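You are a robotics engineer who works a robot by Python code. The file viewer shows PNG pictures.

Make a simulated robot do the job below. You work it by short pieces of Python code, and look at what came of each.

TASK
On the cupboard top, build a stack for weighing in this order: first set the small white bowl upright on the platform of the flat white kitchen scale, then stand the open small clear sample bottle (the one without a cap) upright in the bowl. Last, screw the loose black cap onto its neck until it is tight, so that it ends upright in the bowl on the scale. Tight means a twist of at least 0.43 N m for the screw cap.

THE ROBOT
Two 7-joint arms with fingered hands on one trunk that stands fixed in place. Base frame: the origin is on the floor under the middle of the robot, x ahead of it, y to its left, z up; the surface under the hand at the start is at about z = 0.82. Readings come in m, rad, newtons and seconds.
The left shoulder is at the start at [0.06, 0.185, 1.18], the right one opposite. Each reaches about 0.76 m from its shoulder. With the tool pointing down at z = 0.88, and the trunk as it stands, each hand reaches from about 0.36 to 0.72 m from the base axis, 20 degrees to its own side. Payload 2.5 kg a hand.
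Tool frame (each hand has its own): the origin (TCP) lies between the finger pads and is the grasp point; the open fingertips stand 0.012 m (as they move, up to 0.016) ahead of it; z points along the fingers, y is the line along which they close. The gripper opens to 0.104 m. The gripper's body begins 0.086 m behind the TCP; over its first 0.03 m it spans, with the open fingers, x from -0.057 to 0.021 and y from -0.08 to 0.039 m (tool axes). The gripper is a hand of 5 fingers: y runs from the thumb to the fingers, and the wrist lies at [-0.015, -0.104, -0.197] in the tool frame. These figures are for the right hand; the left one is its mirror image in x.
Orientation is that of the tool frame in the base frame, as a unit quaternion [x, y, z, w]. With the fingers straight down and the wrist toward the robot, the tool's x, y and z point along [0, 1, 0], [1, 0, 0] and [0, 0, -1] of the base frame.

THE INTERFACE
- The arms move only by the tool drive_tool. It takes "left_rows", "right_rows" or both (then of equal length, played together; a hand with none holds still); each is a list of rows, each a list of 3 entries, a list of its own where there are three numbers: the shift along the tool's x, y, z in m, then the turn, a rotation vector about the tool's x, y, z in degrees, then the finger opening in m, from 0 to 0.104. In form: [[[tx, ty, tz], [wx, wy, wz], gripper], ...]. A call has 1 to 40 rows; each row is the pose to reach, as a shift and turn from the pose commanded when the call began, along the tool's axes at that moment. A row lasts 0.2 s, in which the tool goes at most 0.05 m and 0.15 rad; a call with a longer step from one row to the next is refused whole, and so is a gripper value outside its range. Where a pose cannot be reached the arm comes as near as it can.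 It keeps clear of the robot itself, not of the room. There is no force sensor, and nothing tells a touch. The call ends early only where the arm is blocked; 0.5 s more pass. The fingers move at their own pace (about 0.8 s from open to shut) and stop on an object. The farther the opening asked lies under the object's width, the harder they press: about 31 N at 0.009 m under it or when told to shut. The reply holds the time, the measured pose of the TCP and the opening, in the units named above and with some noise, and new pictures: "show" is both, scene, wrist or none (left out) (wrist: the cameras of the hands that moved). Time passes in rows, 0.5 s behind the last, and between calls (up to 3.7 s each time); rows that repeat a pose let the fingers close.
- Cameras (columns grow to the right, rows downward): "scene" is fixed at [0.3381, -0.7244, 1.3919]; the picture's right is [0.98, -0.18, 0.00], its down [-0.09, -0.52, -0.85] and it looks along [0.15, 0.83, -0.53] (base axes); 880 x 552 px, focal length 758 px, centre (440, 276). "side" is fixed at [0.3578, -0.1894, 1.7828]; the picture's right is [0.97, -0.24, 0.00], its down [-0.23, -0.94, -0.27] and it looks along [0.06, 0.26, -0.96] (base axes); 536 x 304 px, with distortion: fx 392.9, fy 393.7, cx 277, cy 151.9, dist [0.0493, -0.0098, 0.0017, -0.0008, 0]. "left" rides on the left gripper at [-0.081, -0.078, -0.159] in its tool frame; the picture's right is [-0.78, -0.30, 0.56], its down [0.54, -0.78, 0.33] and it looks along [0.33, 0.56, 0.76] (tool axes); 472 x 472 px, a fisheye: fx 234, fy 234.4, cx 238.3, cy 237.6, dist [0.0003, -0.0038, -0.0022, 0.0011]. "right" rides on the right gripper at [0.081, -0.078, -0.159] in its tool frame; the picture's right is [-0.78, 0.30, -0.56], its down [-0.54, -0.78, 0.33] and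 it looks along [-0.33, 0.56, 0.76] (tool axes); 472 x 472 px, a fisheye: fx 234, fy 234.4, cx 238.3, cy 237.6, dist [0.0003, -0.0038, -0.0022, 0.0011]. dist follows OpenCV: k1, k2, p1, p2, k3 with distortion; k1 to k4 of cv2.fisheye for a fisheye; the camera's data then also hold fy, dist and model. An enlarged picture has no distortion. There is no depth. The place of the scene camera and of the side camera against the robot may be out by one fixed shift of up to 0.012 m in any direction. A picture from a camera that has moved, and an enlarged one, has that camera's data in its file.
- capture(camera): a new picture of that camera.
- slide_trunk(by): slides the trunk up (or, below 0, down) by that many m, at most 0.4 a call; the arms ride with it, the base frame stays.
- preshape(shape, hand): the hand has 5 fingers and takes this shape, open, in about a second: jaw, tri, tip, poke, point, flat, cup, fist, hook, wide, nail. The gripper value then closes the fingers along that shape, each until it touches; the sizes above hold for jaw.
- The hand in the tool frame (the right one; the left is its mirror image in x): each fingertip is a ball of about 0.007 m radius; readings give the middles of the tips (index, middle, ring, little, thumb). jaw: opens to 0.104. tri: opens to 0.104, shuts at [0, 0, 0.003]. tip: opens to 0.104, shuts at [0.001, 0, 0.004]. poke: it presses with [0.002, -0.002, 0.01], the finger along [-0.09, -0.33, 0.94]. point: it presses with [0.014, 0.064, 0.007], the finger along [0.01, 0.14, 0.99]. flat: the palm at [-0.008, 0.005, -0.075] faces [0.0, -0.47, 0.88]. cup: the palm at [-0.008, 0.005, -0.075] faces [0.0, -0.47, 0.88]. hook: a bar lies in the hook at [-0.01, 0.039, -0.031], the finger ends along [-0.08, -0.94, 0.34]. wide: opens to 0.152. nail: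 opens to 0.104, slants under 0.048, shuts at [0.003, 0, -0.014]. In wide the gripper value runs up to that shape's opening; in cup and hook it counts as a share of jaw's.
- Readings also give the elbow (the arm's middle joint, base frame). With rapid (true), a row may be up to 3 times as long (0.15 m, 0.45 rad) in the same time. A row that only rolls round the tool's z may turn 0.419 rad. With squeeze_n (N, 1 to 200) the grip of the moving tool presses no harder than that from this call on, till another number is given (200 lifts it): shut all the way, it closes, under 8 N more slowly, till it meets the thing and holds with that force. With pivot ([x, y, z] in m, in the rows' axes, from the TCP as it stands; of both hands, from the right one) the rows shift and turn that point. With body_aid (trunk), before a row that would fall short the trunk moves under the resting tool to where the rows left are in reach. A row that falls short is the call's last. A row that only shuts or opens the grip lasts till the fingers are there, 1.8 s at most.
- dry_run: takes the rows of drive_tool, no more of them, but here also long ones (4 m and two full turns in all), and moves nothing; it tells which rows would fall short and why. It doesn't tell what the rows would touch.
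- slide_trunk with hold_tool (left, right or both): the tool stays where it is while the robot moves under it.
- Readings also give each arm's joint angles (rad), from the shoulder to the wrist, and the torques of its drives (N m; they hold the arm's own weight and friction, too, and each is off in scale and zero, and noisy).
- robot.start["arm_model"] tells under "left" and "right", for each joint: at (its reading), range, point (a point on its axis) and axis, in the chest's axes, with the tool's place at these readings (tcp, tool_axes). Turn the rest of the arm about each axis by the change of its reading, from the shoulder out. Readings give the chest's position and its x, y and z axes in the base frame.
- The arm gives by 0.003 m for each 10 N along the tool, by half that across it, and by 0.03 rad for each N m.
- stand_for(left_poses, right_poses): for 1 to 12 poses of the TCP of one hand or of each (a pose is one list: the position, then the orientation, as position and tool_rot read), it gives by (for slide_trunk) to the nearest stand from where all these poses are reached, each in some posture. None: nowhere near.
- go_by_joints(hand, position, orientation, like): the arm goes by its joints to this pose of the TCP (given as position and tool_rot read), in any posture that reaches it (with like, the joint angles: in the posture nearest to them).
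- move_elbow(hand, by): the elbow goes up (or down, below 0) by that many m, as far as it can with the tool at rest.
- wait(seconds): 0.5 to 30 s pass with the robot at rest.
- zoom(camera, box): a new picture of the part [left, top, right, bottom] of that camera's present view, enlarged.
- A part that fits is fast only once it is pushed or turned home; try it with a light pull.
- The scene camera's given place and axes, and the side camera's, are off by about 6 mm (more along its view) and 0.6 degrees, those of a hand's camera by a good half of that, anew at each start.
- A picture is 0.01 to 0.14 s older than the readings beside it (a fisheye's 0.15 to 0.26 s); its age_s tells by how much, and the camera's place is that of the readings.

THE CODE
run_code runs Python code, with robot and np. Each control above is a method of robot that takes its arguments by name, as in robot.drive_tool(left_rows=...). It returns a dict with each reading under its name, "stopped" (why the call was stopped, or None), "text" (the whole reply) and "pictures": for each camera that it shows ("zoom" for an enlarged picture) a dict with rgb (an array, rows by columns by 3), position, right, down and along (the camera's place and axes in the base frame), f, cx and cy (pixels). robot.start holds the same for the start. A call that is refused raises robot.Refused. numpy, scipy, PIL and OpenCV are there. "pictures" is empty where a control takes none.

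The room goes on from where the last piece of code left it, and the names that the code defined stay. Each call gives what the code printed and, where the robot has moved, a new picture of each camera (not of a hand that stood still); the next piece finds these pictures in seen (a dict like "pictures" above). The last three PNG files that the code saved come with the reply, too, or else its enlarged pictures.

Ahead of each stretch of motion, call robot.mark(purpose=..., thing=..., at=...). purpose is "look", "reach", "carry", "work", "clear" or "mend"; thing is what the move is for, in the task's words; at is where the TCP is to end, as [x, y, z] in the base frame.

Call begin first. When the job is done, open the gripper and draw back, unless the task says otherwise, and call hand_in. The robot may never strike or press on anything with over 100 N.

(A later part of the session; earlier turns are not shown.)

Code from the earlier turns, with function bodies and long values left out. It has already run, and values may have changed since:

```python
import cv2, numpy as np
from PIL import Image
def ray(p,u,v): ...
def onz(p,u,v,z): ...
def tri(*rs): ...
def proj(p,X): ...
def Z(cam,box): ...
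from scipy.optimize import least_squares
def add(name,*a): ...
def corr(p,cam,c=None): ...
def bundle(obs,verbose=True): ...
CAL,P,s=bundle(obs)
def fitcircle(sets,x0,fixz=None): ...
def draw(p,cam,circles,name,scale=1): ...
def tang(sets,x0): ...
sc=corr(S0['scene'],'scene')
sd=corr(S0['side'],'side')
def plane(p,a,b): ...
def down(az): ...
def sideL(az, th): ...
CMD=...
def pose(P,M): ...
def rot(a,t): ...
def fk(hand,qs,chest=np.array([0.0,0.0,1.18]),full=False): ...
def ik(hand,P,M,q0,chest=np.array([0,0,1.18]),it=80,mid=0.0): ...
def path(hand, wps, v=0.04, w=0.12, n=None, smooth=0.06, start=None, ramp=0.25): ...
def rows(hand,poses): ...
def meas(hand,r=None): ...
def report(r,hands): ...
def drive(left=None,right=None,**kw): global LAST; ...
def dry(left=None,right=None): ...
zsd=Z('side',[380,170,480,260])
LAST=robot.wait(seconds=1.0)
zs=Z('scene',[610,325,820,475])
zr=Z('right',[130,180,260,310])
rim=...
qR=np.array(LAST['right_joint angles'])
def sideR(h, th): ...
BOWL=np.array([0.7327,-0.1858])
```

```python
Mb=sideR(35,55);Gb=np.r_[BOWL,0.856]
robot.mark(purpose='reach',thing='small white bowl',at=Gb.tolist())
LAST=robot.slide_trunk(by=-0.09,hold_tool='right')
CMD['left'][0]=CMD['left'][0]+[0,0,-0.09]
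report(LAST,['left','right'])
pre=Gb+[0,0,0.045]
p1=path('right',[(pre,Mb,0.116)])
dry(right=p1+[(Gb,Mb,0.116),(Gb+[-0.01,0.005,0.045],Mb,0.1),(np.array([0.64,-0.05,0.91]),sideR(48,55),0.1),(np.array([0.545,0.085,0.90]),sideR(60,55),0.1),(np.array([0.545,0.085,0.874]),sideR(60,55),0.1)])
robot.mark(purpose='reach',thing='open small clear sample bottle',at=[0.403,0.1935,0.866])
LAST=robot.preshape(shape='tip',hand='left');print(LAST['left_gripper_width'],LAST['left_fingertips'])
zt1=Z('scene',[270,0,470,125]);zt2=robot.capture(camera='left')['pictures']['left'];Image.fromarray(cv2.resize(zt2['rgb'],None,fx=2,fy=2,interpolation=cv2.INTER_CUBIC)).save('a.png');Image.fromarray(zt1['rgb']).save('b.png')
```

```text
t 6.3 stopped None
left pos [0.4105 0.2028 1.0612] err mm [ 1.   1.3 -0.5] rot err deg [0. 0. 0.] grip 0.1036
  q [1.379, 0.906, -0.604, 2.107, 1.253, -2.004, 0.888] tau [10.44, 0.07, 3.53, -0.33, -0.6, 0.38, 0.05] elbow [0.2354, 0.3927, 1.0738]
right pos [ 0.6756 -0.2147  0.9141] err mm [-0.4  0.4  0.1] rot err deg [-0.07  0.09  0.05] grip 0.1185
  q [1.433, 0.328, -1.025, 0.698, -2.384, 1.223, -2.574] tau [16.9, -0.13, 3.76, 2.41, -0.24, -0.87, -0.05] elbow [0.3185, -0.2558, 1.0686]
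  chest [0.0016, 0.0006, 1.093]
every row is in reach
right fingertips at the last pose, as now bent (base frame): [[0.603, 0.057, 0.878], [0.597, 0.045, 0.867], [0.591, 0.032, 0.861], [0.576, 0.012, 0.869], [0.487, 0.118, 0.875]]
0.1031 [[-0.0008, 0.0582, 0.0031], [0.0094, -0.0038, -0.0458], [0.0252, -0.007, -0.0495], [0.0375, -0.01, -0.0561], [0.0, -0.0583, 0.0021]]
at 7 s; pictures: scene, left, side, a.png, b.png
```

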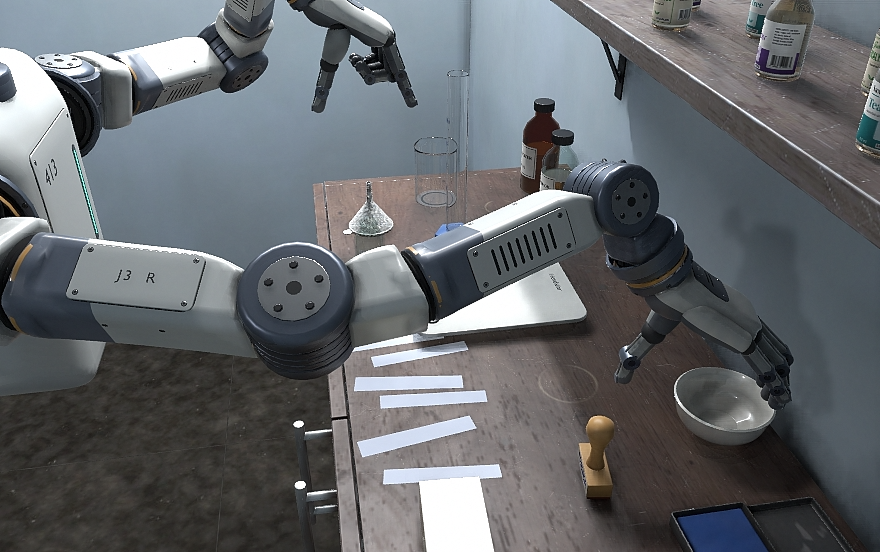

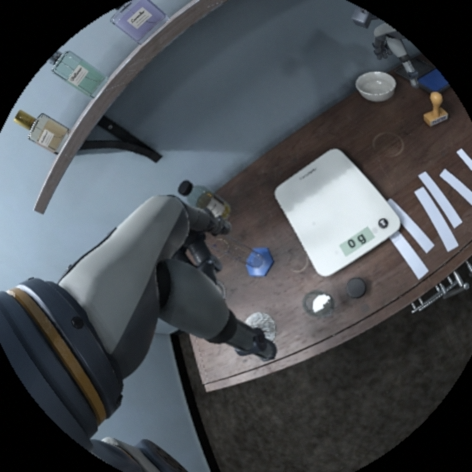

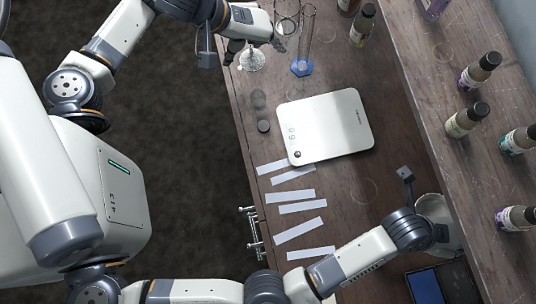

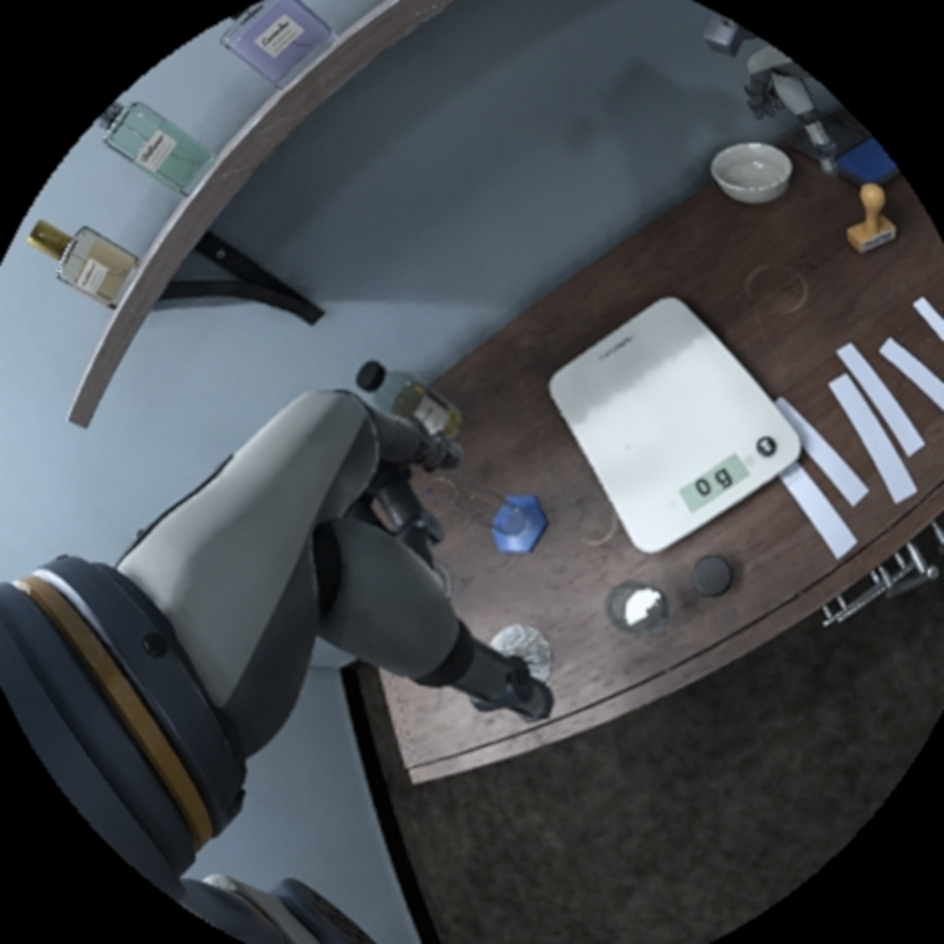

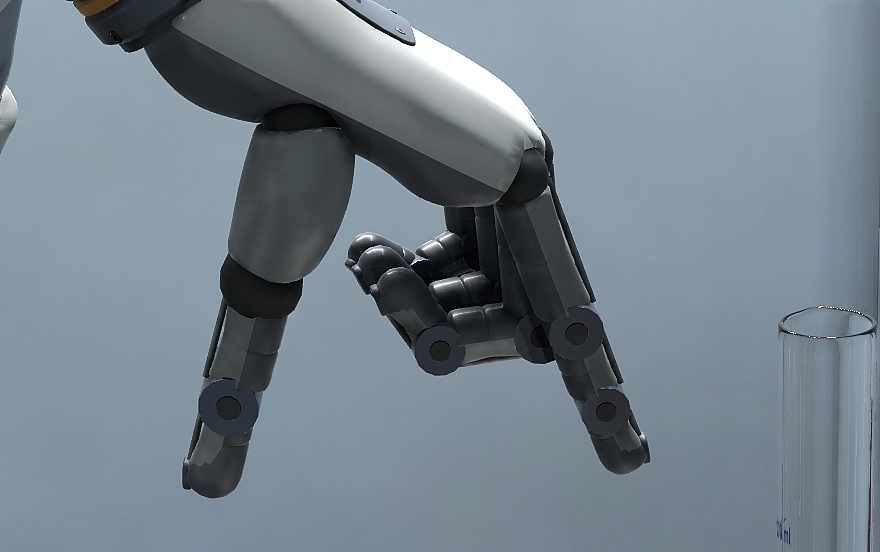

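```python
PL,ML=meas('left');q=corr(zt1,'scene')
def intool(u,v,x):
    o,d=ray(q,u,v);o=ML.T@(o-PL);d=ML.T@d;return np.round(o+d*(x-o[0])/d[0],4)
for n,u,v,x in [('iMCP',527,178,-0.010),('iPIP',577,333,-0.013),('iDIP',606,411,-0.01),('itip',618,449,-0.001),('mPIP',540,340,0.003),('mDIP',438,350,0.003),('mtip',397,290,0.0094),('tCMC',300,125,-0.008),('tMCP',262,285,-0.004),('tIP',228,407,-0.009),('ttip',217,470,0),('back1',400,25,-0.01),('back2',520,105,-0.01),('palm1',470,205,-0.012),('palm2',200,110,-0.012)]:
    print(n,intool(u,v,x))
print('px per mm',zt1['f']/((PL-q['position'])@q['along'])/1000)
robot.mark(purpose='reach',thing='small white bowl',at=Gb.tolist())
r=drive(right=path('right',[(pre,Mb,0.116)]));print(r['right_fingertips'])
zs=Z('scene',[610,290,830,475]);zr=Z('right',[150,170,330,350])
```

```text
iMCP [-0.01    0.0303 -0.0779]
iPIP [-0.013   0.0423 -0.0356]
iDIP [-0.01    0.0502 -0.0118]
itip [-0.001   0.0545  0.0026]
mPIP [ 0.003   0.0335 -0.0291]
mDIP [ 0.003   0.0046 -0.0279]
mtip [ 0.0094 -0.0055 -0.0435]
tCMC [-0.008  -0.0297 -0.0942]
tMCP [-0.004  -0.0431 -0.0508]
tIP [-0.009  -0.0553 -0.0189]
ttip [ 0.     -0.0599  0.0021]
back1 [-0.01   -0.0017 -0.1193]
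back2 [-0.01    0.0292 -0.0973]
palm1 [-0.012   0.0143 -0.072 ]
palm2 [-0.012  -0.0558 -0.1003]
px per mm 3.506193858743206
t 9.8 stopped None
right pos [ 0.7327 -0.1852  0.9014] err mm [0.  0.6 0.4] rot err deg [ 0.2  -0.1   0.08] grip 0.1182
  q [1.349, 0.288, -1.121, 0.707, -2.587, 0.995, -1.461] tau [16.95, 0.55, 4.12, 2.51, -0.46, -0.81, -0.06] elbow [0.317, -0.2445, 1.0418]
  chest [-0.0013, -0.0001, 1.0906]
[[0.0056, 0.0637, -0.0006], [-0.0114, 0.0644, -0.0006], [-0.0272, 0.0656, -0.004], [-0.0429, 0.0629, -0.0226], [0.0005, -0.0656, -0.0018]]
at 10 s; pictures: scene, right, side, 044_zoom.png, 045_zoom.png
```

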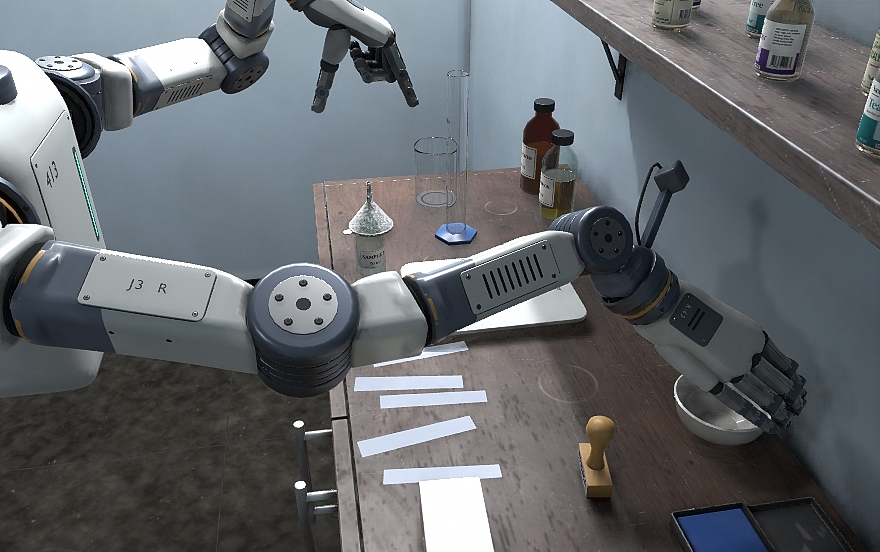

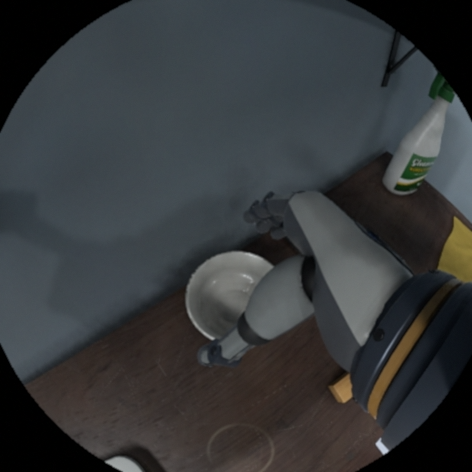

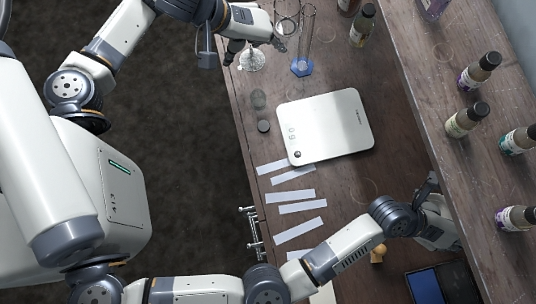

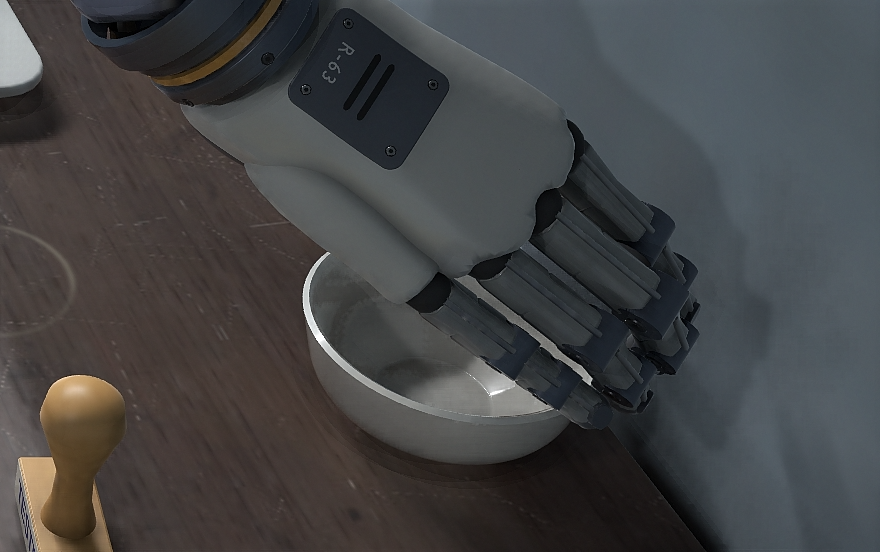

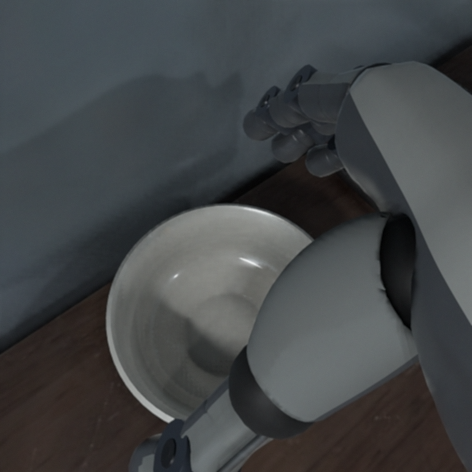

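```python
print('rim right',fitcircle([('right',zr,[(106,315),(120,267),(165,221),(225,204),(275,215),(310,237),(115,365),(150,408)])],[0.7,-0.2,0.86,0.05],fixz=0.863))
print('rim scene',fitcircle([('scene',zs,[(302,296),(315,264),(325,352),(370,391),(440,417),(510,423),(550,416)])],[0.7,-0.2,0.86,0.05],fixz=0.863))
def tipsW(hand,r=None):
    r=r or LAST;P_,M_=meas(hand,r);return P_+np.array(r[hand+'_fingertips'])@M_.T
print(tipsW('right').round(4))
print(proj(corr(zr,'right'),tipsW('right')).round(1),proj(zr,tipsW('right')).round(1))
# outer profile of the bowl
q=corr(zs,'scene');rs=[ray(q,u,v) for u,v in [(308,335),(318,372),(350,414),(400,446),(470,464),(520,459),(555,440)]]
for z in (0.858,0.85,0.845,0.84,0.835,0.83,0.825,0.821):
    print(z,np.round([np.linalg.norm((o+d*(z-o[2])/d[2])[:2]-BOWL) for o,d in rs],4))
```

```text
rim right (array([ 0.7323, -0.1851,  0.8781,  0.0495]), np.float64(0.00024))
rim scene (array([ 0.731 , -0.1865,  0.8601,  0.0489]), np.float64(0.0003))
[[ 0.7728 -0.2349  0.905 ]
 [ 0.7618 -0.2434  0.8952]
 [ 0.7503 -0.253   0.8889]
 [ 0.7295 -0.2643  0.895 ]
 [ 0.6945 -0.1319  0.9033]]
[[259.1 125.7]
 [289.5 146.2]
 [321.8 160.7]
 [377.8 170. ]
 [159.5 461. ]] [[262.7 128.6]
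 [292.9 149.5]
 [325.2 164.4]
 [381.5 174.3]
 [160.5 466.5]]
0.858 [0.0492 0.0544 0.0605 0.0641 0.0642 0.0608 0.0551]
0.85 [0.0461 0.0483 0.0523 0.0551 0.0556 0.0532 0.0494]
0.845 [0.0452 0.045  0.0474 0.0495 0.0502 0.0488 0.0465]
0.84 [0.045  0.0424 0.0426 0.0439 0.0449 0.0447 0.0442]
0.835 [0.0457 0.0404 0.0381 0.0383 0.0398 0.041  0.0426]
0.83 [0.0471 0.0393 0.034  0.0327 0.0348 0.0378 0.0417]
0.825 [0.0493 0.039  0.0305 0.0272 0.0301 0.0353 0.0417]
0.821 [0.0515 0.0394 0.0282 0.0228 0.0265 0.0338 0.0423]
at 10 s; pictures: none, as the robot has not moved
```

```python
Gb=np.array([0.7324,-0.1855,0.855])
robot.mark(purpose='reach',thing='small white bowl',at=Gb.tolist())
p=path('right',[(Gb,Mb,0.116)],n=4)+[(Gb,Mb,0.116),(Gb,Mb,0.083)]
r=drive(right=p,squeeze_n=15);print(r['right_fingertips']);print(tipsW('right').round(4))
zs=Z('scene',[610,290,830,475]);zr=Z('right',[150,170,330,370])
```

```text
t 12.2 stopped None
right pos [ 0.7312 -0.1844  0.8563] err mm [-1.2  1.1  1.3] rot err deg [ 0.31 -0.06  0.11] grip 0.0961
  q [1.307, 0.281, -1.236, 0.66, -2.557, 0.887, -1.386] tau [16.04, 0.75, 3.49, 1.46, -0.32, -0.25, -0.18] elbow [0.3164, -0.2407, 1.0309]
  chest [-0.0016, 0.0, 1.0902]
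[[0.0058, 0.059, 0.0036], [-0.011, 0.0508, 0.004], [-0.0275, 0.049, -0.0003], [-0.0429, 0.0501, -0.0166], [-0.0002, -0.0563, 0.0029]]
[[ 0.7707 -0.2287  0.8565]
 [ 0.7549 -0.2298  0.8465]
 [ 0.7408 -0.2375  0.8405]
 [ 0.7235 -0.251   0.8449]
 [ 0.7    -0.1375  0.854 ]]
at 12 s; pictures: scene, right, side, 048_zoom.png, 049_zoom.png
```

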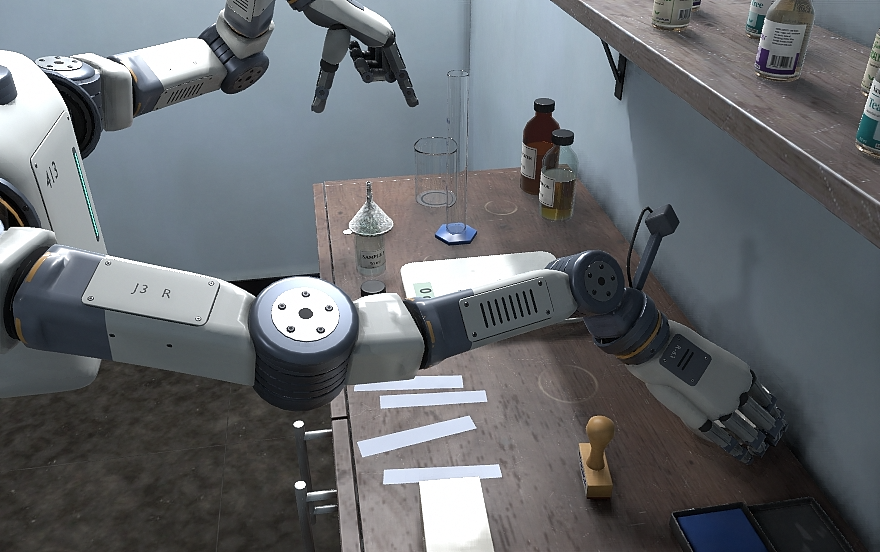

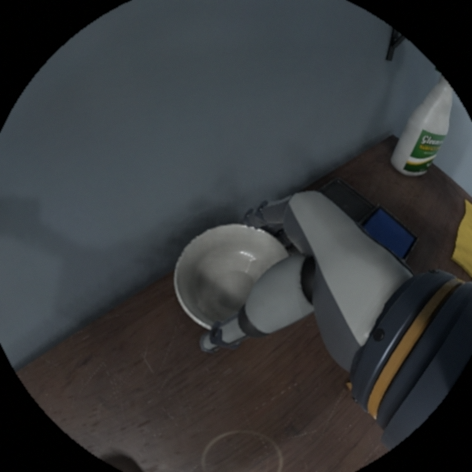

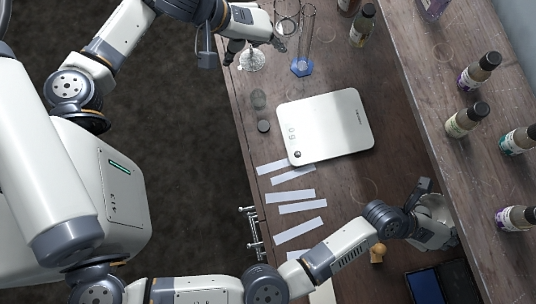

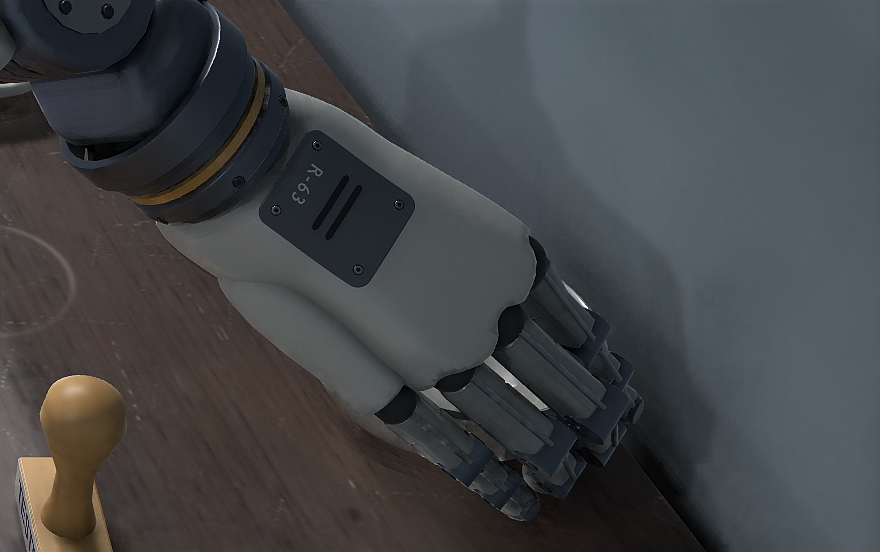

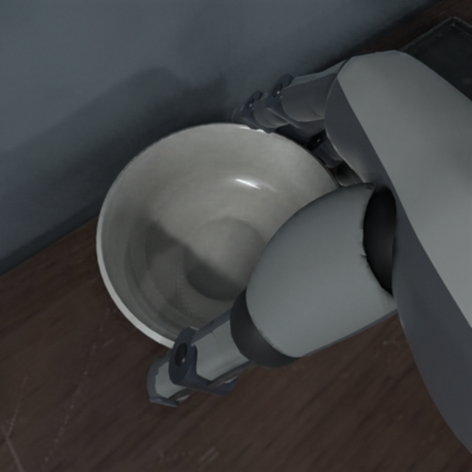

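```python
def hand_caps(hand,op=0.04,shape='tip'):
    y=op/2+0.007;d=y-0.027
    C=[]
    def ch(n,pts,r):
        for a,b in zip(pts,pts[1:]):C.append((n,np.array(a,float),np.array(b,float),r))
    ch('index',[(0.006,0.033,-0.078),(0.004,0.038+0.25*d,-0.034),(0.002,0.035+0.62*d,-0.011)],0.0085)
    ch('itip',[(0.002,0.035+0.62*d,-0.011),(0.001 if shape=='tip' else 0.006,y,0.004)],0.0072)
    if shape=='tip': ch('middle',[(-0.011,0.036,-0.078),(-0.011,0.034,-0.029),(-0.010,0.006,-0.028),(-0.0094,-0.004,-0.046)],0.008)
    else: ch('middle',[(-0.011,0.036,-0.078),(-0.011,0.043+0.25*d,-0.033),(-0.011,0.037+0.62*d,-0.011),(-0.011,y,0.004)],0.008)
    ch('ring',[(-0.027,0.032,-0.079),(-0.027,0.03,-0.033),(-0.026,0.003,-0.032),(-0.025,-0.007,-0.0495)],0.0075)
    ch('little',[(-0.043,0.022,-0.083),(-0.042,0.02,-0.043),(-0.04,0,-0.041),(-0.0375,-0.01,-0.056)],0.007)
    ch('thenar',[(0.006,-0.028,-0.094),(0.003,-0.031-0.35*d,-0.058)],0.016)
    ch('thumb',[(0.003,-0.031-0.35*d,-0.05),(0.001,-0.034-0.7*d,-0.017)],0.0095)
    ch('ttip',[(0.001,-0.034-0.7*d,-0.017),(0,-y,0.004)],0.008)
    for x in(0.003,-0.017,-0.038):ch('palm',[(x*0.7-0.005,-0.045,-0.115),(x,0.02,-0.085)],0.019)
    ch('flange',[(-0.015,-0.066,-0.146),(-0.015,-0.07,-0.151)],0.045)
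    ch('wrist',[(-0.015,-0.104,-0.197),(-0.015,-0.1041,-0.197)],0.052)
    ch('cam',[(0.081,-0.078,-0.159),(0.087,-0.088,-0.173)],0.024)
    ch('stalk',[(0.02,-0.07,-0.152),(0.085,-0.085,-0.169)],0.009)
    s=np.array([1,1,1.]) if hand=='right' else np.array([-1,1,1.])
    return [(n,a*s,b*s,r) for n,a,b,r in C]
def spheres(caps,P,M,extra=()):
    X=[];Rr=[];N=[]
    for n,a,b,r in [(n,P+M@a,P+M@b,r) for n,a,b,r in caps]+list(extra):
        k=max(2,int(np.linalg.norm(b-a)/max(0.004,r/2))+1)
        X.append(np.linspace(a,b,k));Rr+=[r]*k;N+=[n]*k
    return np.concatenate(X),np.array(Rr),N
def clear(A,B,skip=()):
    D=np.linalg.norm(A[0][:,None]-B[0][None],axis=2)-A[1][:,None]-B[1][None]
    if skip:
        D[np.ix_([n in skip for n in A[2]],[n in skip for n in B[2]])]=9
    i,j=np.unravel_index(D.argmin(),D.shape);return round(float(D[i,j])*1000,1),A[2][i],B[2][j]
def ringobs(n,c,z,r,t):
    a=np.linspace(0,2*np.pi,72);return np.stack([c[0]+r*np.cos(a),c[1]+r*np.sin(a),z+0*a],1),np.full(72,t),[n]*72
def cat(*S):return np.concatenate([s[0] for s in S]),np.concatenate([s[1] for s in S]),sum([s[2] for s in S],[])
I3=np.eye(3);O3=np.zeros(3)
OBS=cat(spheres([('cyl',np.array([0.54,0.272,0.83]),np.array([0.54,0.272,1.062]),0.016),('funnel',np.array([0.415,0.317,0.83]),np.array([0.415,0.317,0.897]),0.006),('funnel',np.array([0.415,0.317,0.82]),np.array([0.415,0.317,0.83]),0.036)],O3,I3))
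print('beaker',onz(sc,435,198,0.822),tri(ray(corr(seen['scene'],'scene'),435,144),ray(sd,286,5)))
SP=np.array([0.545,0.085]);chest=np.array([0,0,1.09])
def pinch(c,z,M,tz=0.004): return np.r_[c,z]-M[:,2]*tz
qL=np.array(LAST['left_joint angles']);qR=np.array(LAST['right_joint angles'])
RIM=ringobs('rim',SP,0.8795,0.0485,0.0015)
def conf(hand,M,z,q0,op,shape='tip'):
    P_=pinch(SP,z,M);x,e1,e2=ik(hand,P_,M,q0,chest,mid=0.3);pts=fk(hand,x,chest,True)[2]
    return spheres(hand_caps(hand,op,shape),P_,M,[('fore',pts[3],pts[5],0.04)]),x,e1+e2*0.1
for h in(-60,-75,-90):
    A,x,e=conf('left',sideL(h,33),0.895,qL,0.042);print('holder L',h,np.round(x,2),round(e,4),clear(A,OBS),clear(A,RIM))
    for az in(-30,-15,0,15,30,45,60,90):
        B,x,e=conf('right',down(az),0.919,qR,0.046,'tri');print('    R vert',az,round(e,3),clear(A,B,('itip','ttip')))
for h in(70,90,110):
    A,x,e=conf('right',sideR(h,33),0.895,qR,0.042);print('holder R',h,np.round(x,2),round(e,4),clear(A,RIM))
    for az in(30,15,0,-15,-30,-45,-60,-75):
        B,x,e=conf('left',down(az),0.919,qL,0.046,'tri');print('    L vert',az,round(e,3),clear(A,B,('itip','ttip')),clear(B,OBS))
```

```text
beaker [0.52826484 0.39931805 0.822     ] (array([0.52783238, 0.40011326, 0.91719814]), [0.000909729533191757, 0.0009097295331917523])
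holder L -60 [ 0.37  0.47 -0.35  1.99  0.38 -1.03  1.45] 0.0 (62.8, 'palm', 'cyl') (4.2, 'ring', 'rim')
    R vert -30 0.0 (-14.6, 'cam', 'flange')
    R vert -15 0.0 (-8.5, 'cam', 'wrist')
    R vert 0 0.0 (-4.1, 'thumb', 'ttip')
    R vert 15 0.0 (-9.9, 'cam', 'cam')
    R vert 30 0.0 (-19.5, 'cam', 'cam')
    R vert 45 0.0 (-2.1, 'index', 'itip')
    R vert 60 0.054 (-0.9, 'index', 'middle')
    R vert 90 0.137 (-2.5, 'index', 'middle')
holder L -75 [ 0.53  0.71 -0.51  1.83  0.89 -0.79  1.21] 0.0 (54.7, 'palm', 'cyl') (4.2, 'ring', 'rim')
    R vert -30 0.0 (-8.5, 'cam', 'wrist')
    R vert -15 0.0 (-4.1, 'thumb', 'ttip')
    R vert 0 0.0 (-9.9, 'cam', 'cam')
    R vert 15 0.0 (-19.5, 'cam', 'cam')
    R vert 30 0.0 (-2.1, 'index', 'itip')
    R vert 45 0.0 (-0.9, 'index', 'middle')
    R vert 60 0.054 (-3.9, 'index', 'middle')
    R vert 90 0.137 (-1.9, 'middle', 'itip')
holder L -90 [ 0.64  0.68 -0.49  1.59  1.38 -0.86  0.64] 0.0 (19.8, 'flange', 'cyl') (4.2, 'ring', 'rim')
    R vert -30 0.0 (-4.1, 'thumb', 'ttip')
    R vert -15 0.0 (-9.9, 'cam', 'cam')
    R vert 0 0.0 (-19.5, 'cam', 'cam')
    R vert 15 0.0 (-2.1, 'index', 'itip')
    R vert 30 0.0 (-0.9, 'index', 'middle')
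    R vert 45 0.0 (-3.9, 'index', 'middle')
    R vert 60 0.054 (-2.5, 'index', 'middle')
    R vert 90 0.137 (-0.8, 'middle', 'middle')
holder R 70 [ 1.19  0.47 -1.45  1.76 -2.86  0.88 -0.81] 0.0022 (4.2, 'ring', 'rim')
    L vert 30 0.0 (-11.6, 'cam', 'wrist') (109.1, 'palm', 'cyl')
    L vert 15 0.0 (-4.0, 'thumb', 'ttip') (110.9, 'palm', 'cyl')
    L vert 0 0.0 (-2.5, 'cam', 'cam') (115.7, 'palm', 'cyl')
    L vert -15 0.0 (-19.8, 'cam', 'cam') (104.0, 'flange', 'cyl')
    L vert -30 0.0 (-8.8, 'cam', 'cam') (86.6, 'flange', 'cyl')
    L vert -45 0.0 (-1.3, 'index', 'itip') (63.5, 'wrist', 'cyl')
    L vert -60 0.0 (-3.2, 'index', 'middle') (43.8, 'wrist', 'cyl')
    L vert -75 0.0 (-3.5, 'index', 'middle') (33.2, 'wrist', 'cyl')
holder R 90 [ 1.11  0.51 -1.27  1.57 -2.24  0.53 -1.64] 0.0 (4.2, 'ring', 'rim')
    L vert 30 0.0 (-4.1, 'thumb', 'ttip') (109.1, 'palm', 'cyl')
    L vert 15 0.0 (-9.9, 'cam', 'cam') (110.9, 'palm', 'cyl')
    L vert 0 0.0 (-19.5, 'cam', 'cam') (115.7, 'palm', 'cyl')
    L vert -15 0.0 (-2.1, 'index', 'itip') (104.0, 'flange', 'cyl')
    L vert -30 0.0 (-0.9, 'index', 'middle') (86.6, 'flange', 'cyl')
    L vert -45 0.0 (-3.9, 'index', 'middle') (63.5, 'wrist', 'cyl')
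    L vert -60 0.0 (-2.5, 'index', 'middle') (43.8, 'wrist', 'cyl')
    L vert -75 0.0 (-1.9, 'middle', 'itip') (33.2, 'wrist', 'cyl')
holder R 110 [ 1.07  0.36 -1.04  1.18 -1.41  0.75 -2.76] 0.0 (4.2, 'ring', 'rim')
    L vert 30 0.0 (-16.2, 'cam', 'cam') (109.1, 'palm', 'cyl')
    L vert 15 0.0 (-15.4, 'cam', 'cam') (110.9, 'palm', 'cyl')
    L vert 0 0.0 (-1.9, 'index', 'itip') (115.7, 'palm', 'cyl')
    L vert -15 0.0 (-2.2, 'index', 'middle') (104.0, 'flange', 'cyl')
    L vert -30 0.0 (-3.8, 'index', 'middle') (86.6, 'flange', 'cyl')
    L vert -45 0.0 (-0.9, 'index', 'middle') (63.5, 'wrist', 'cyl')
    L vert -60 0.0 (-1.7, 'middle', 'itip') (43.8, 'wrist', 'cyl')
    L vert -75 0.0 (-1.7, 'middle', 'middle') (33.2, 'wrist', 'cyl')
at 12 s; pictures: none, as the robot has not moved
```

```python
print('rim right',fitcircle([('right',zr,[(96,240),(112,188),(160,141),(225,123),(280,137),(330,177),(110,295),(150,337)])],[0.7,-0.2,0.86,0.05],fixz=0.863))
SP=np.array([0.547,0.083]);Ms=sideR(65,55);g=0.083
robot.mark(purpose='carry',thing='small white bowl',at=[*SP,0.874])
p=path('right',[(Gb+[-0.008,0.006,0.04],Mb,g),(np.array([0.655,-0.07,0.91]),sideR(48,55),g),(np.array([*(SP+[0.01,-0.012]),0.905]),sideR(63,55),g),(np.r_[SP,0.886],Ms,g)],v=0.032,smooth=0.05)
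print(len(p));print(np.round([x[0] for x in p],3))
r=drive(right=p);print(r['right_fingertips'])
zs=Z('scene',[400,190,600,340]);zr=Z('right',[150,170,330,370]);zl=Z('left',[265,150,410,290])
```

```text
rim right (array([ 0.7314, -0.186 ,  0.86  ,  0.0496]), np.float64(0.00039))
16
[[ 0.731 -0.185  0.861]
 [ 0.728 -0.182  0.873]
 [ 0.722 -0.175  0.888]
 [ 0.71  -0.157  0.897]
 [ 0.695 -0.133  0.901]
 [ 0.679 -0.109  0.905]
 [ 0.664 -0.084  0.908]
 [ 0.648 -0.06   0.909]
 [ 0.631 -0.036  0.909]
 [ 0.615 -0.012  0.908]
 [ 0.598  0.012  0.907]
 [ 0.581  0.036  0.906]
 [ 0.566  0.058  0.904]
 [ 0.556  0.072  0.897]
 [ 0.55   0.08   0.89 ]
 [ 0.547  0.083  0.886]]
t 15.9 stopped None
right pos [0.5457 0.0822 0.8844] err mm [-1.3 -0.8 -1.6] rot err deg [ 0.03  0.13 -0.15] grip 0.0932
  q [1.262, 0.244, -1.377, 1.611, -2.641, 1.312, -1.119] tau [14.13, -1.89, 7.27, 1.57, -0.72, -0.35, -0.03] elbow [0.3132, -0.2325, 1.0126]
  chest [-0.0012, -0.0001, 1.0902]
[[0.0058, 0.0566, 0.0026], [-0.0117, 0.0498, 0.003], [-0.0265, 0.0478, 0.0006], [-0.043, 0.0493, -0.0145], [-0.0002, -0.0563, 0.0029]]
at 16 s; pictures: scene, right, side, 052_zoom.png, 053_zoom.png, 054_zoom.png
```

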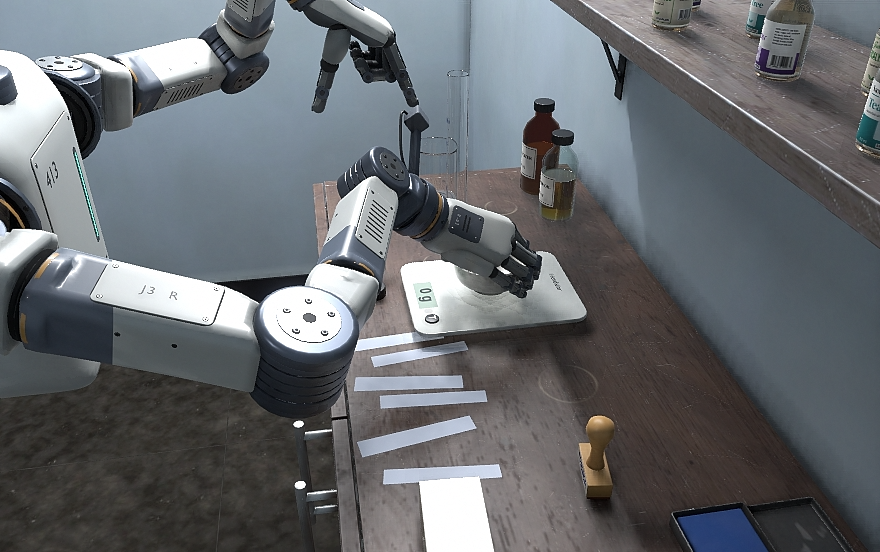

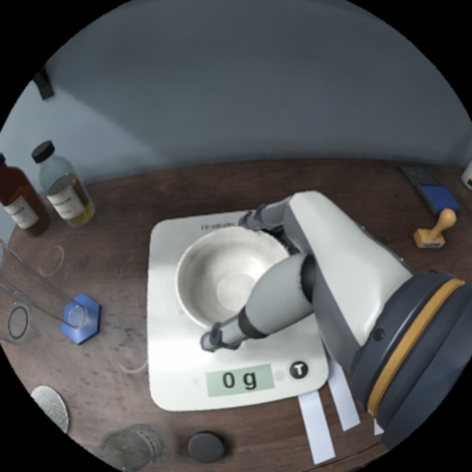

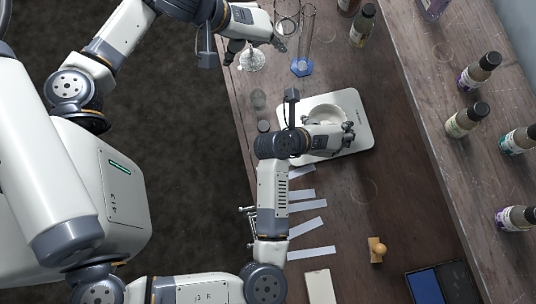

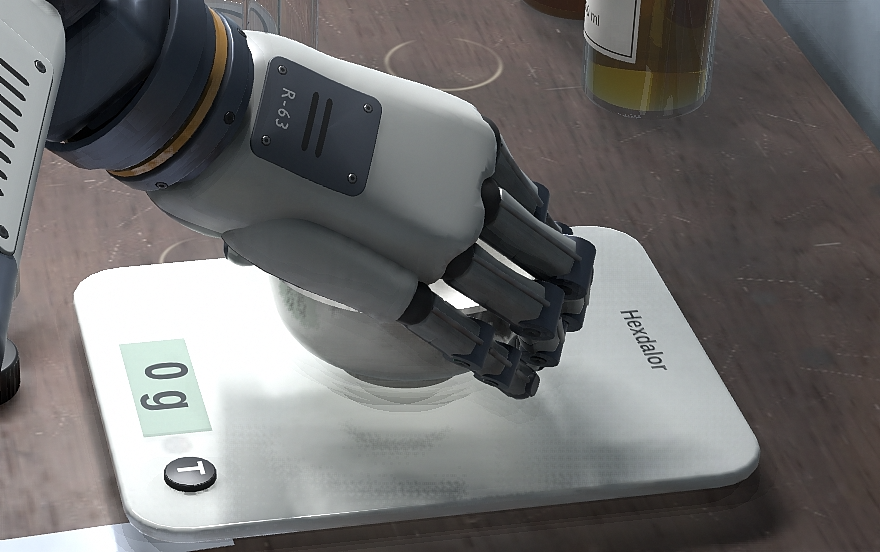

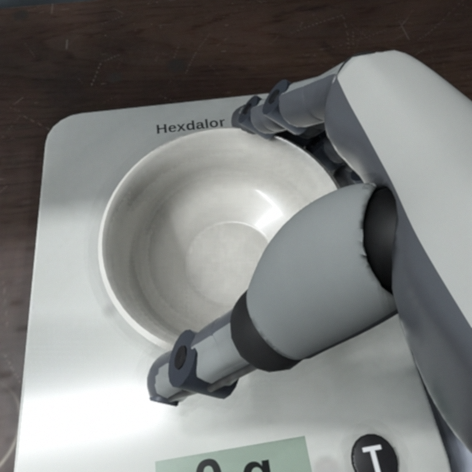

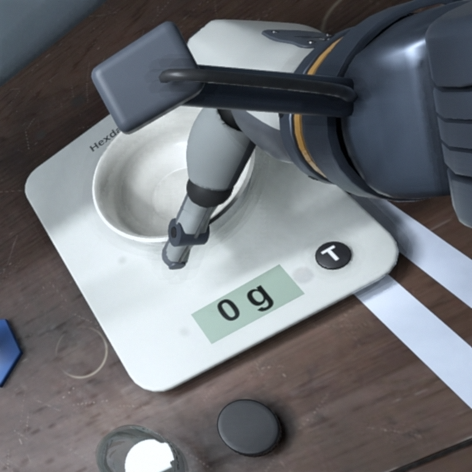

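```python
def fitcircle3(sets,x0,r):
    rs=[ray(corr(p,c),u,v) for c,p,pts in sets for u,v in pts]
    def f(x):
        n=np.array([x[3],x[4],1]);n=n/np.linalg.norm(n);out=[]
        for o,d in rs:
            q=o+d*((x[:3]-o)@n)/(d@n);out.append(np.linalg.norm(q-x[:3])-r)
        return out
    s=least_squares(f,[*x0,0,0],x_scale=[.001]*3+[.02]*2);return np.round(s.x[:3],4),np.round(np.degrees(s.x[3:]),1),np.round(np.std(s.fun),5)
sets=[('right',zr,[(98,248),(112,193),(160,147),(225,127),(290,142),(332,180),(112,298),(155,343)]),('left',zl,[(92,190),(100,157),(125,131),(105,222),(150,242),(225,208),(249,178),(255,150)])]
print(fitcircle3(sets,[0.547,0.083,0.89],0.0498));print(fitcircle(sets,[0.547,0.083,0.89,0.05]))
print(fitcircle([('right',zr,[(186,262),(200,233),(232,222),(262,235),(200,297)])],[0.547,0.083,0.855,0.02],fixz=0.854))
print('T',tri(ray(corr(zr,'right'),373,455),ray(corr(zl,'left'),333,254),ray(corr(zs,'scene'),190,470)),P['T'])
print('dB',tri(ray(corr(zr,'right'),156,461),ray(corr(zl,'left'),192,315),ray(corr(zs,'scene'),187,339)),P['dB'])
print('dC',tri(ray(corr(zr,'right'),305,436),ray(corr(zl,'left'),280,264),ray(corr(zs,'scene'),212,430)),P['dC'])
```

```text
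(array([0.5463, 0.0829, 0.8915]), array([2.5, 1.8]), np.float64(0.00122))
(array([0.5438, 0.083 , 0.8948, 0.0485]), np.float64(0.00131))
(array([0.5469, 0.0815, 0.855 , 0.0205]), np.float64(0.00014))
T (array([0.46455579, 0.03553114, 0.8403749 ]), [0.0016641216717231512, 0.0017033092352993853, 0.0005405942154166059]) [0.46448793 0.03598317 0.84043162]
dB (array([0.47582368, 0.12024631, 0.83766863]), [0.0009367415875191295, 0.0020164186757934684, 0.0012980514628452326]) [0.47615572 0.12081834 0.83826523]
dC (array([0.47561431, 0.06032834, 0.8386596 ]), [0.0009145187673398382, 0.0013605285458113295, 0.0005737844543559859]) [0.47597929 0.06063929 0.83881915]
at 16 s; pictures: none, as the robot has not moved
```

```python
robot.mark(purpose='carry',thing='small white bowl',at=[*SP,0.876])
r=drive(right=path('right',[(np.r_[SP,0.876],Ms,g)],n=3));print(r['right_fingertips'])
zs=Z('scene',[400,190,600,340]);zr=Z('right',[150,200,340,410])
```

```text
t 16.7 stopped None
right pos [0.5475 0.0829 0.8765] err mm [ 0.5 -0.1  0.5] rot err deg [ 0.03  0.13 -0.15] grip 0.0948
  q [1.246, 0.244, -1.388, 1.599, -2.656, 1.293, -1.114] tau [13.5, -1.08, 6.7, 1.52, -0.55, -0.38, -0.12] elbow [0.3154, -0.2313, 1.009]
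  chest [-0.0014, -0.0001, 1.0902]
[[0.0058, 0.0566, 0.0026], [-0.011, 0.0504, 0.0044], [-0.0265, 0.0478, 0.0006], [-0.043, 0.0493, -0.0145], [-0.0002, -0.0563, 0.0029]]
at 17 s; pictures: scene, right, side, 057_zoom.png, 058_zoom.png
```

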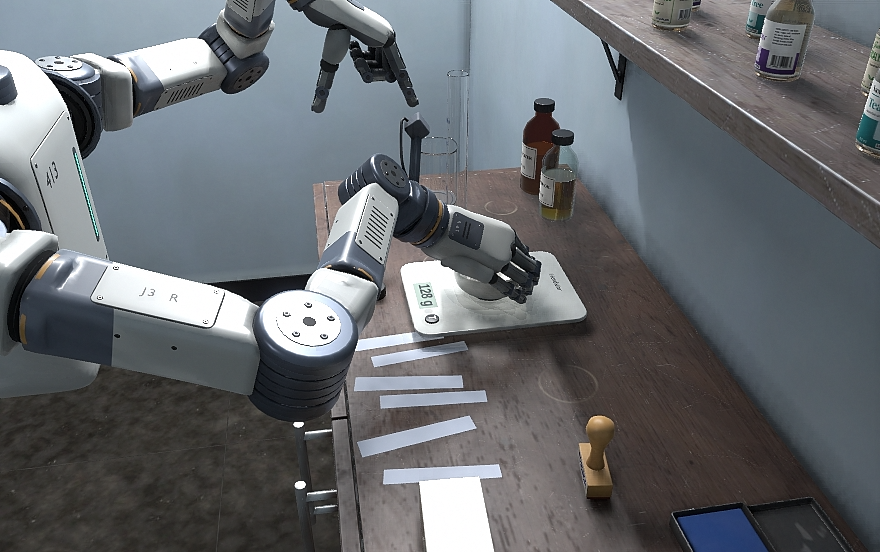

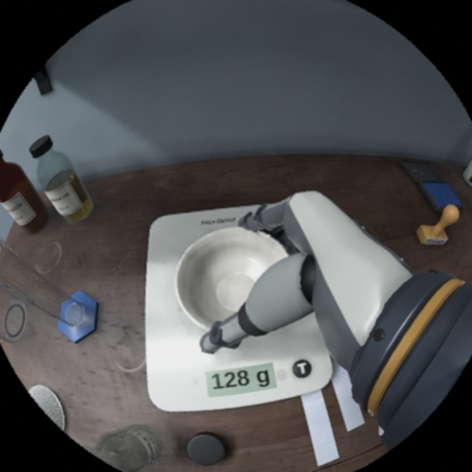

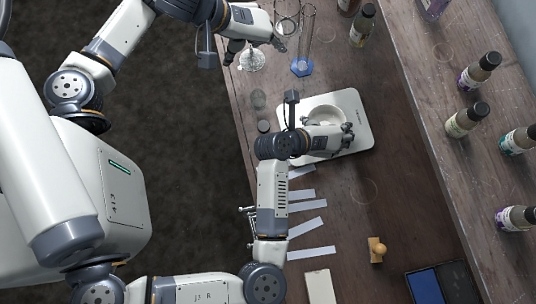

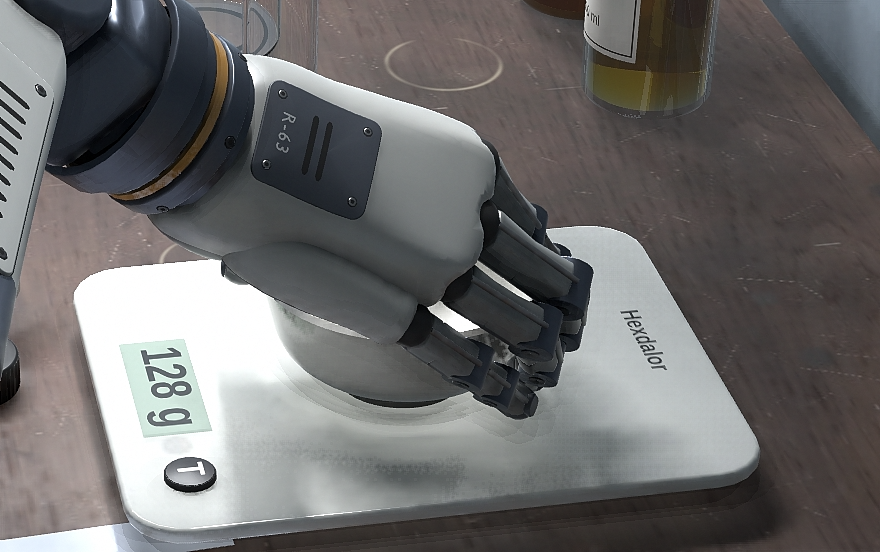

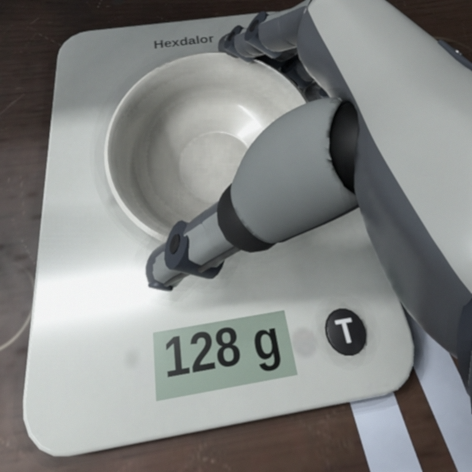

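```python
G0=CMD['right'][0].copy()
up=np.array([0.50,0.075,0.935]);Mu=sideR(72,46)
robot.mark(purpose='clear',thing='small white bowl',at=up.tolist())
st=(G0,Ms,0.116)
p=[st]+path('right',[(G0+[-0.003,-0.005,0.045],Ms,0.116),(up,Mu,0.104)],v=0.03,start=st,smooth=0.1)
print(np.round([x[0] for x in p],3))
r=drive(right=p)
BOT=np.array([0.4028,0.1935]);TH=33
def pinch(c,z,M,tz=0.004): return np.r_[c,z]-M[:,2]*tz
Mg=sideR(80,TH);Gg=pinch(BOT,0.870,Mg);Mh=sideR(105,TH);Gh=pinch(SP,0.895,Mh)
dry(right=[(Gg-Mg[:,2]*0.06,Mg,0.07),(Gg,Mg,0.07),(Gg+[0,0,0.07],Mg,0.04),(Gh+[0,0,0.05],Mh,0.04),(Gh,Mh,0.04)])
zs=Z('scene',[400,190,600,340]);zr=Z('right',[110,230,330,450]);zl=Z('left',[265,150,410,330])
```

```text
[[0.547 0.083 0.876]
 [0.546 0.082 0.887]
 [0.544 0.079 0.911]
 [0.531 0.077 0.925]
 [0.51  0.076 0.932]
 [0.5   0.075 0.935]]
t 19.0 stopped None
right pos [0.4998 0.0741 0.9329] err mm [-0.2 -0.9 -2.1] rot err deg [-0.29 -0.1  -0.31] grip 0.0973
  q [1.244, 0.438, -1.307, 1.943, -2.625, 1.267, -1.08] tau [12.71, -0.56, 7.38, 1.04, -0.5, -0.57, -0.11] elbow [0.302, -0.2823, 1.0144]
  chest [-0.0013, -0.0001, 1.0902]
right hand would fall short: row 1, 2, 3 (row 1: joint 5 at its end (1 is at the shoulder); short by 0.038 m and 0.07 rad; another posture of the arm reaches the last pose; with body_aid the robot looks for a place from which the rows are in reach)
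right fingertips at the last pose, as now bent (base frame): [[0.599, 0.102, 0.9], [0.607, 0.093, 0.886], [0.609, 0.082, 0.874], [0.614, 0.058, 0.871], [0.494, 0.069, 0.895]]
at 19 s; pictures: scene, right, side, 062_zoom.png, 063_zoom.png, 064_zoom.png
```

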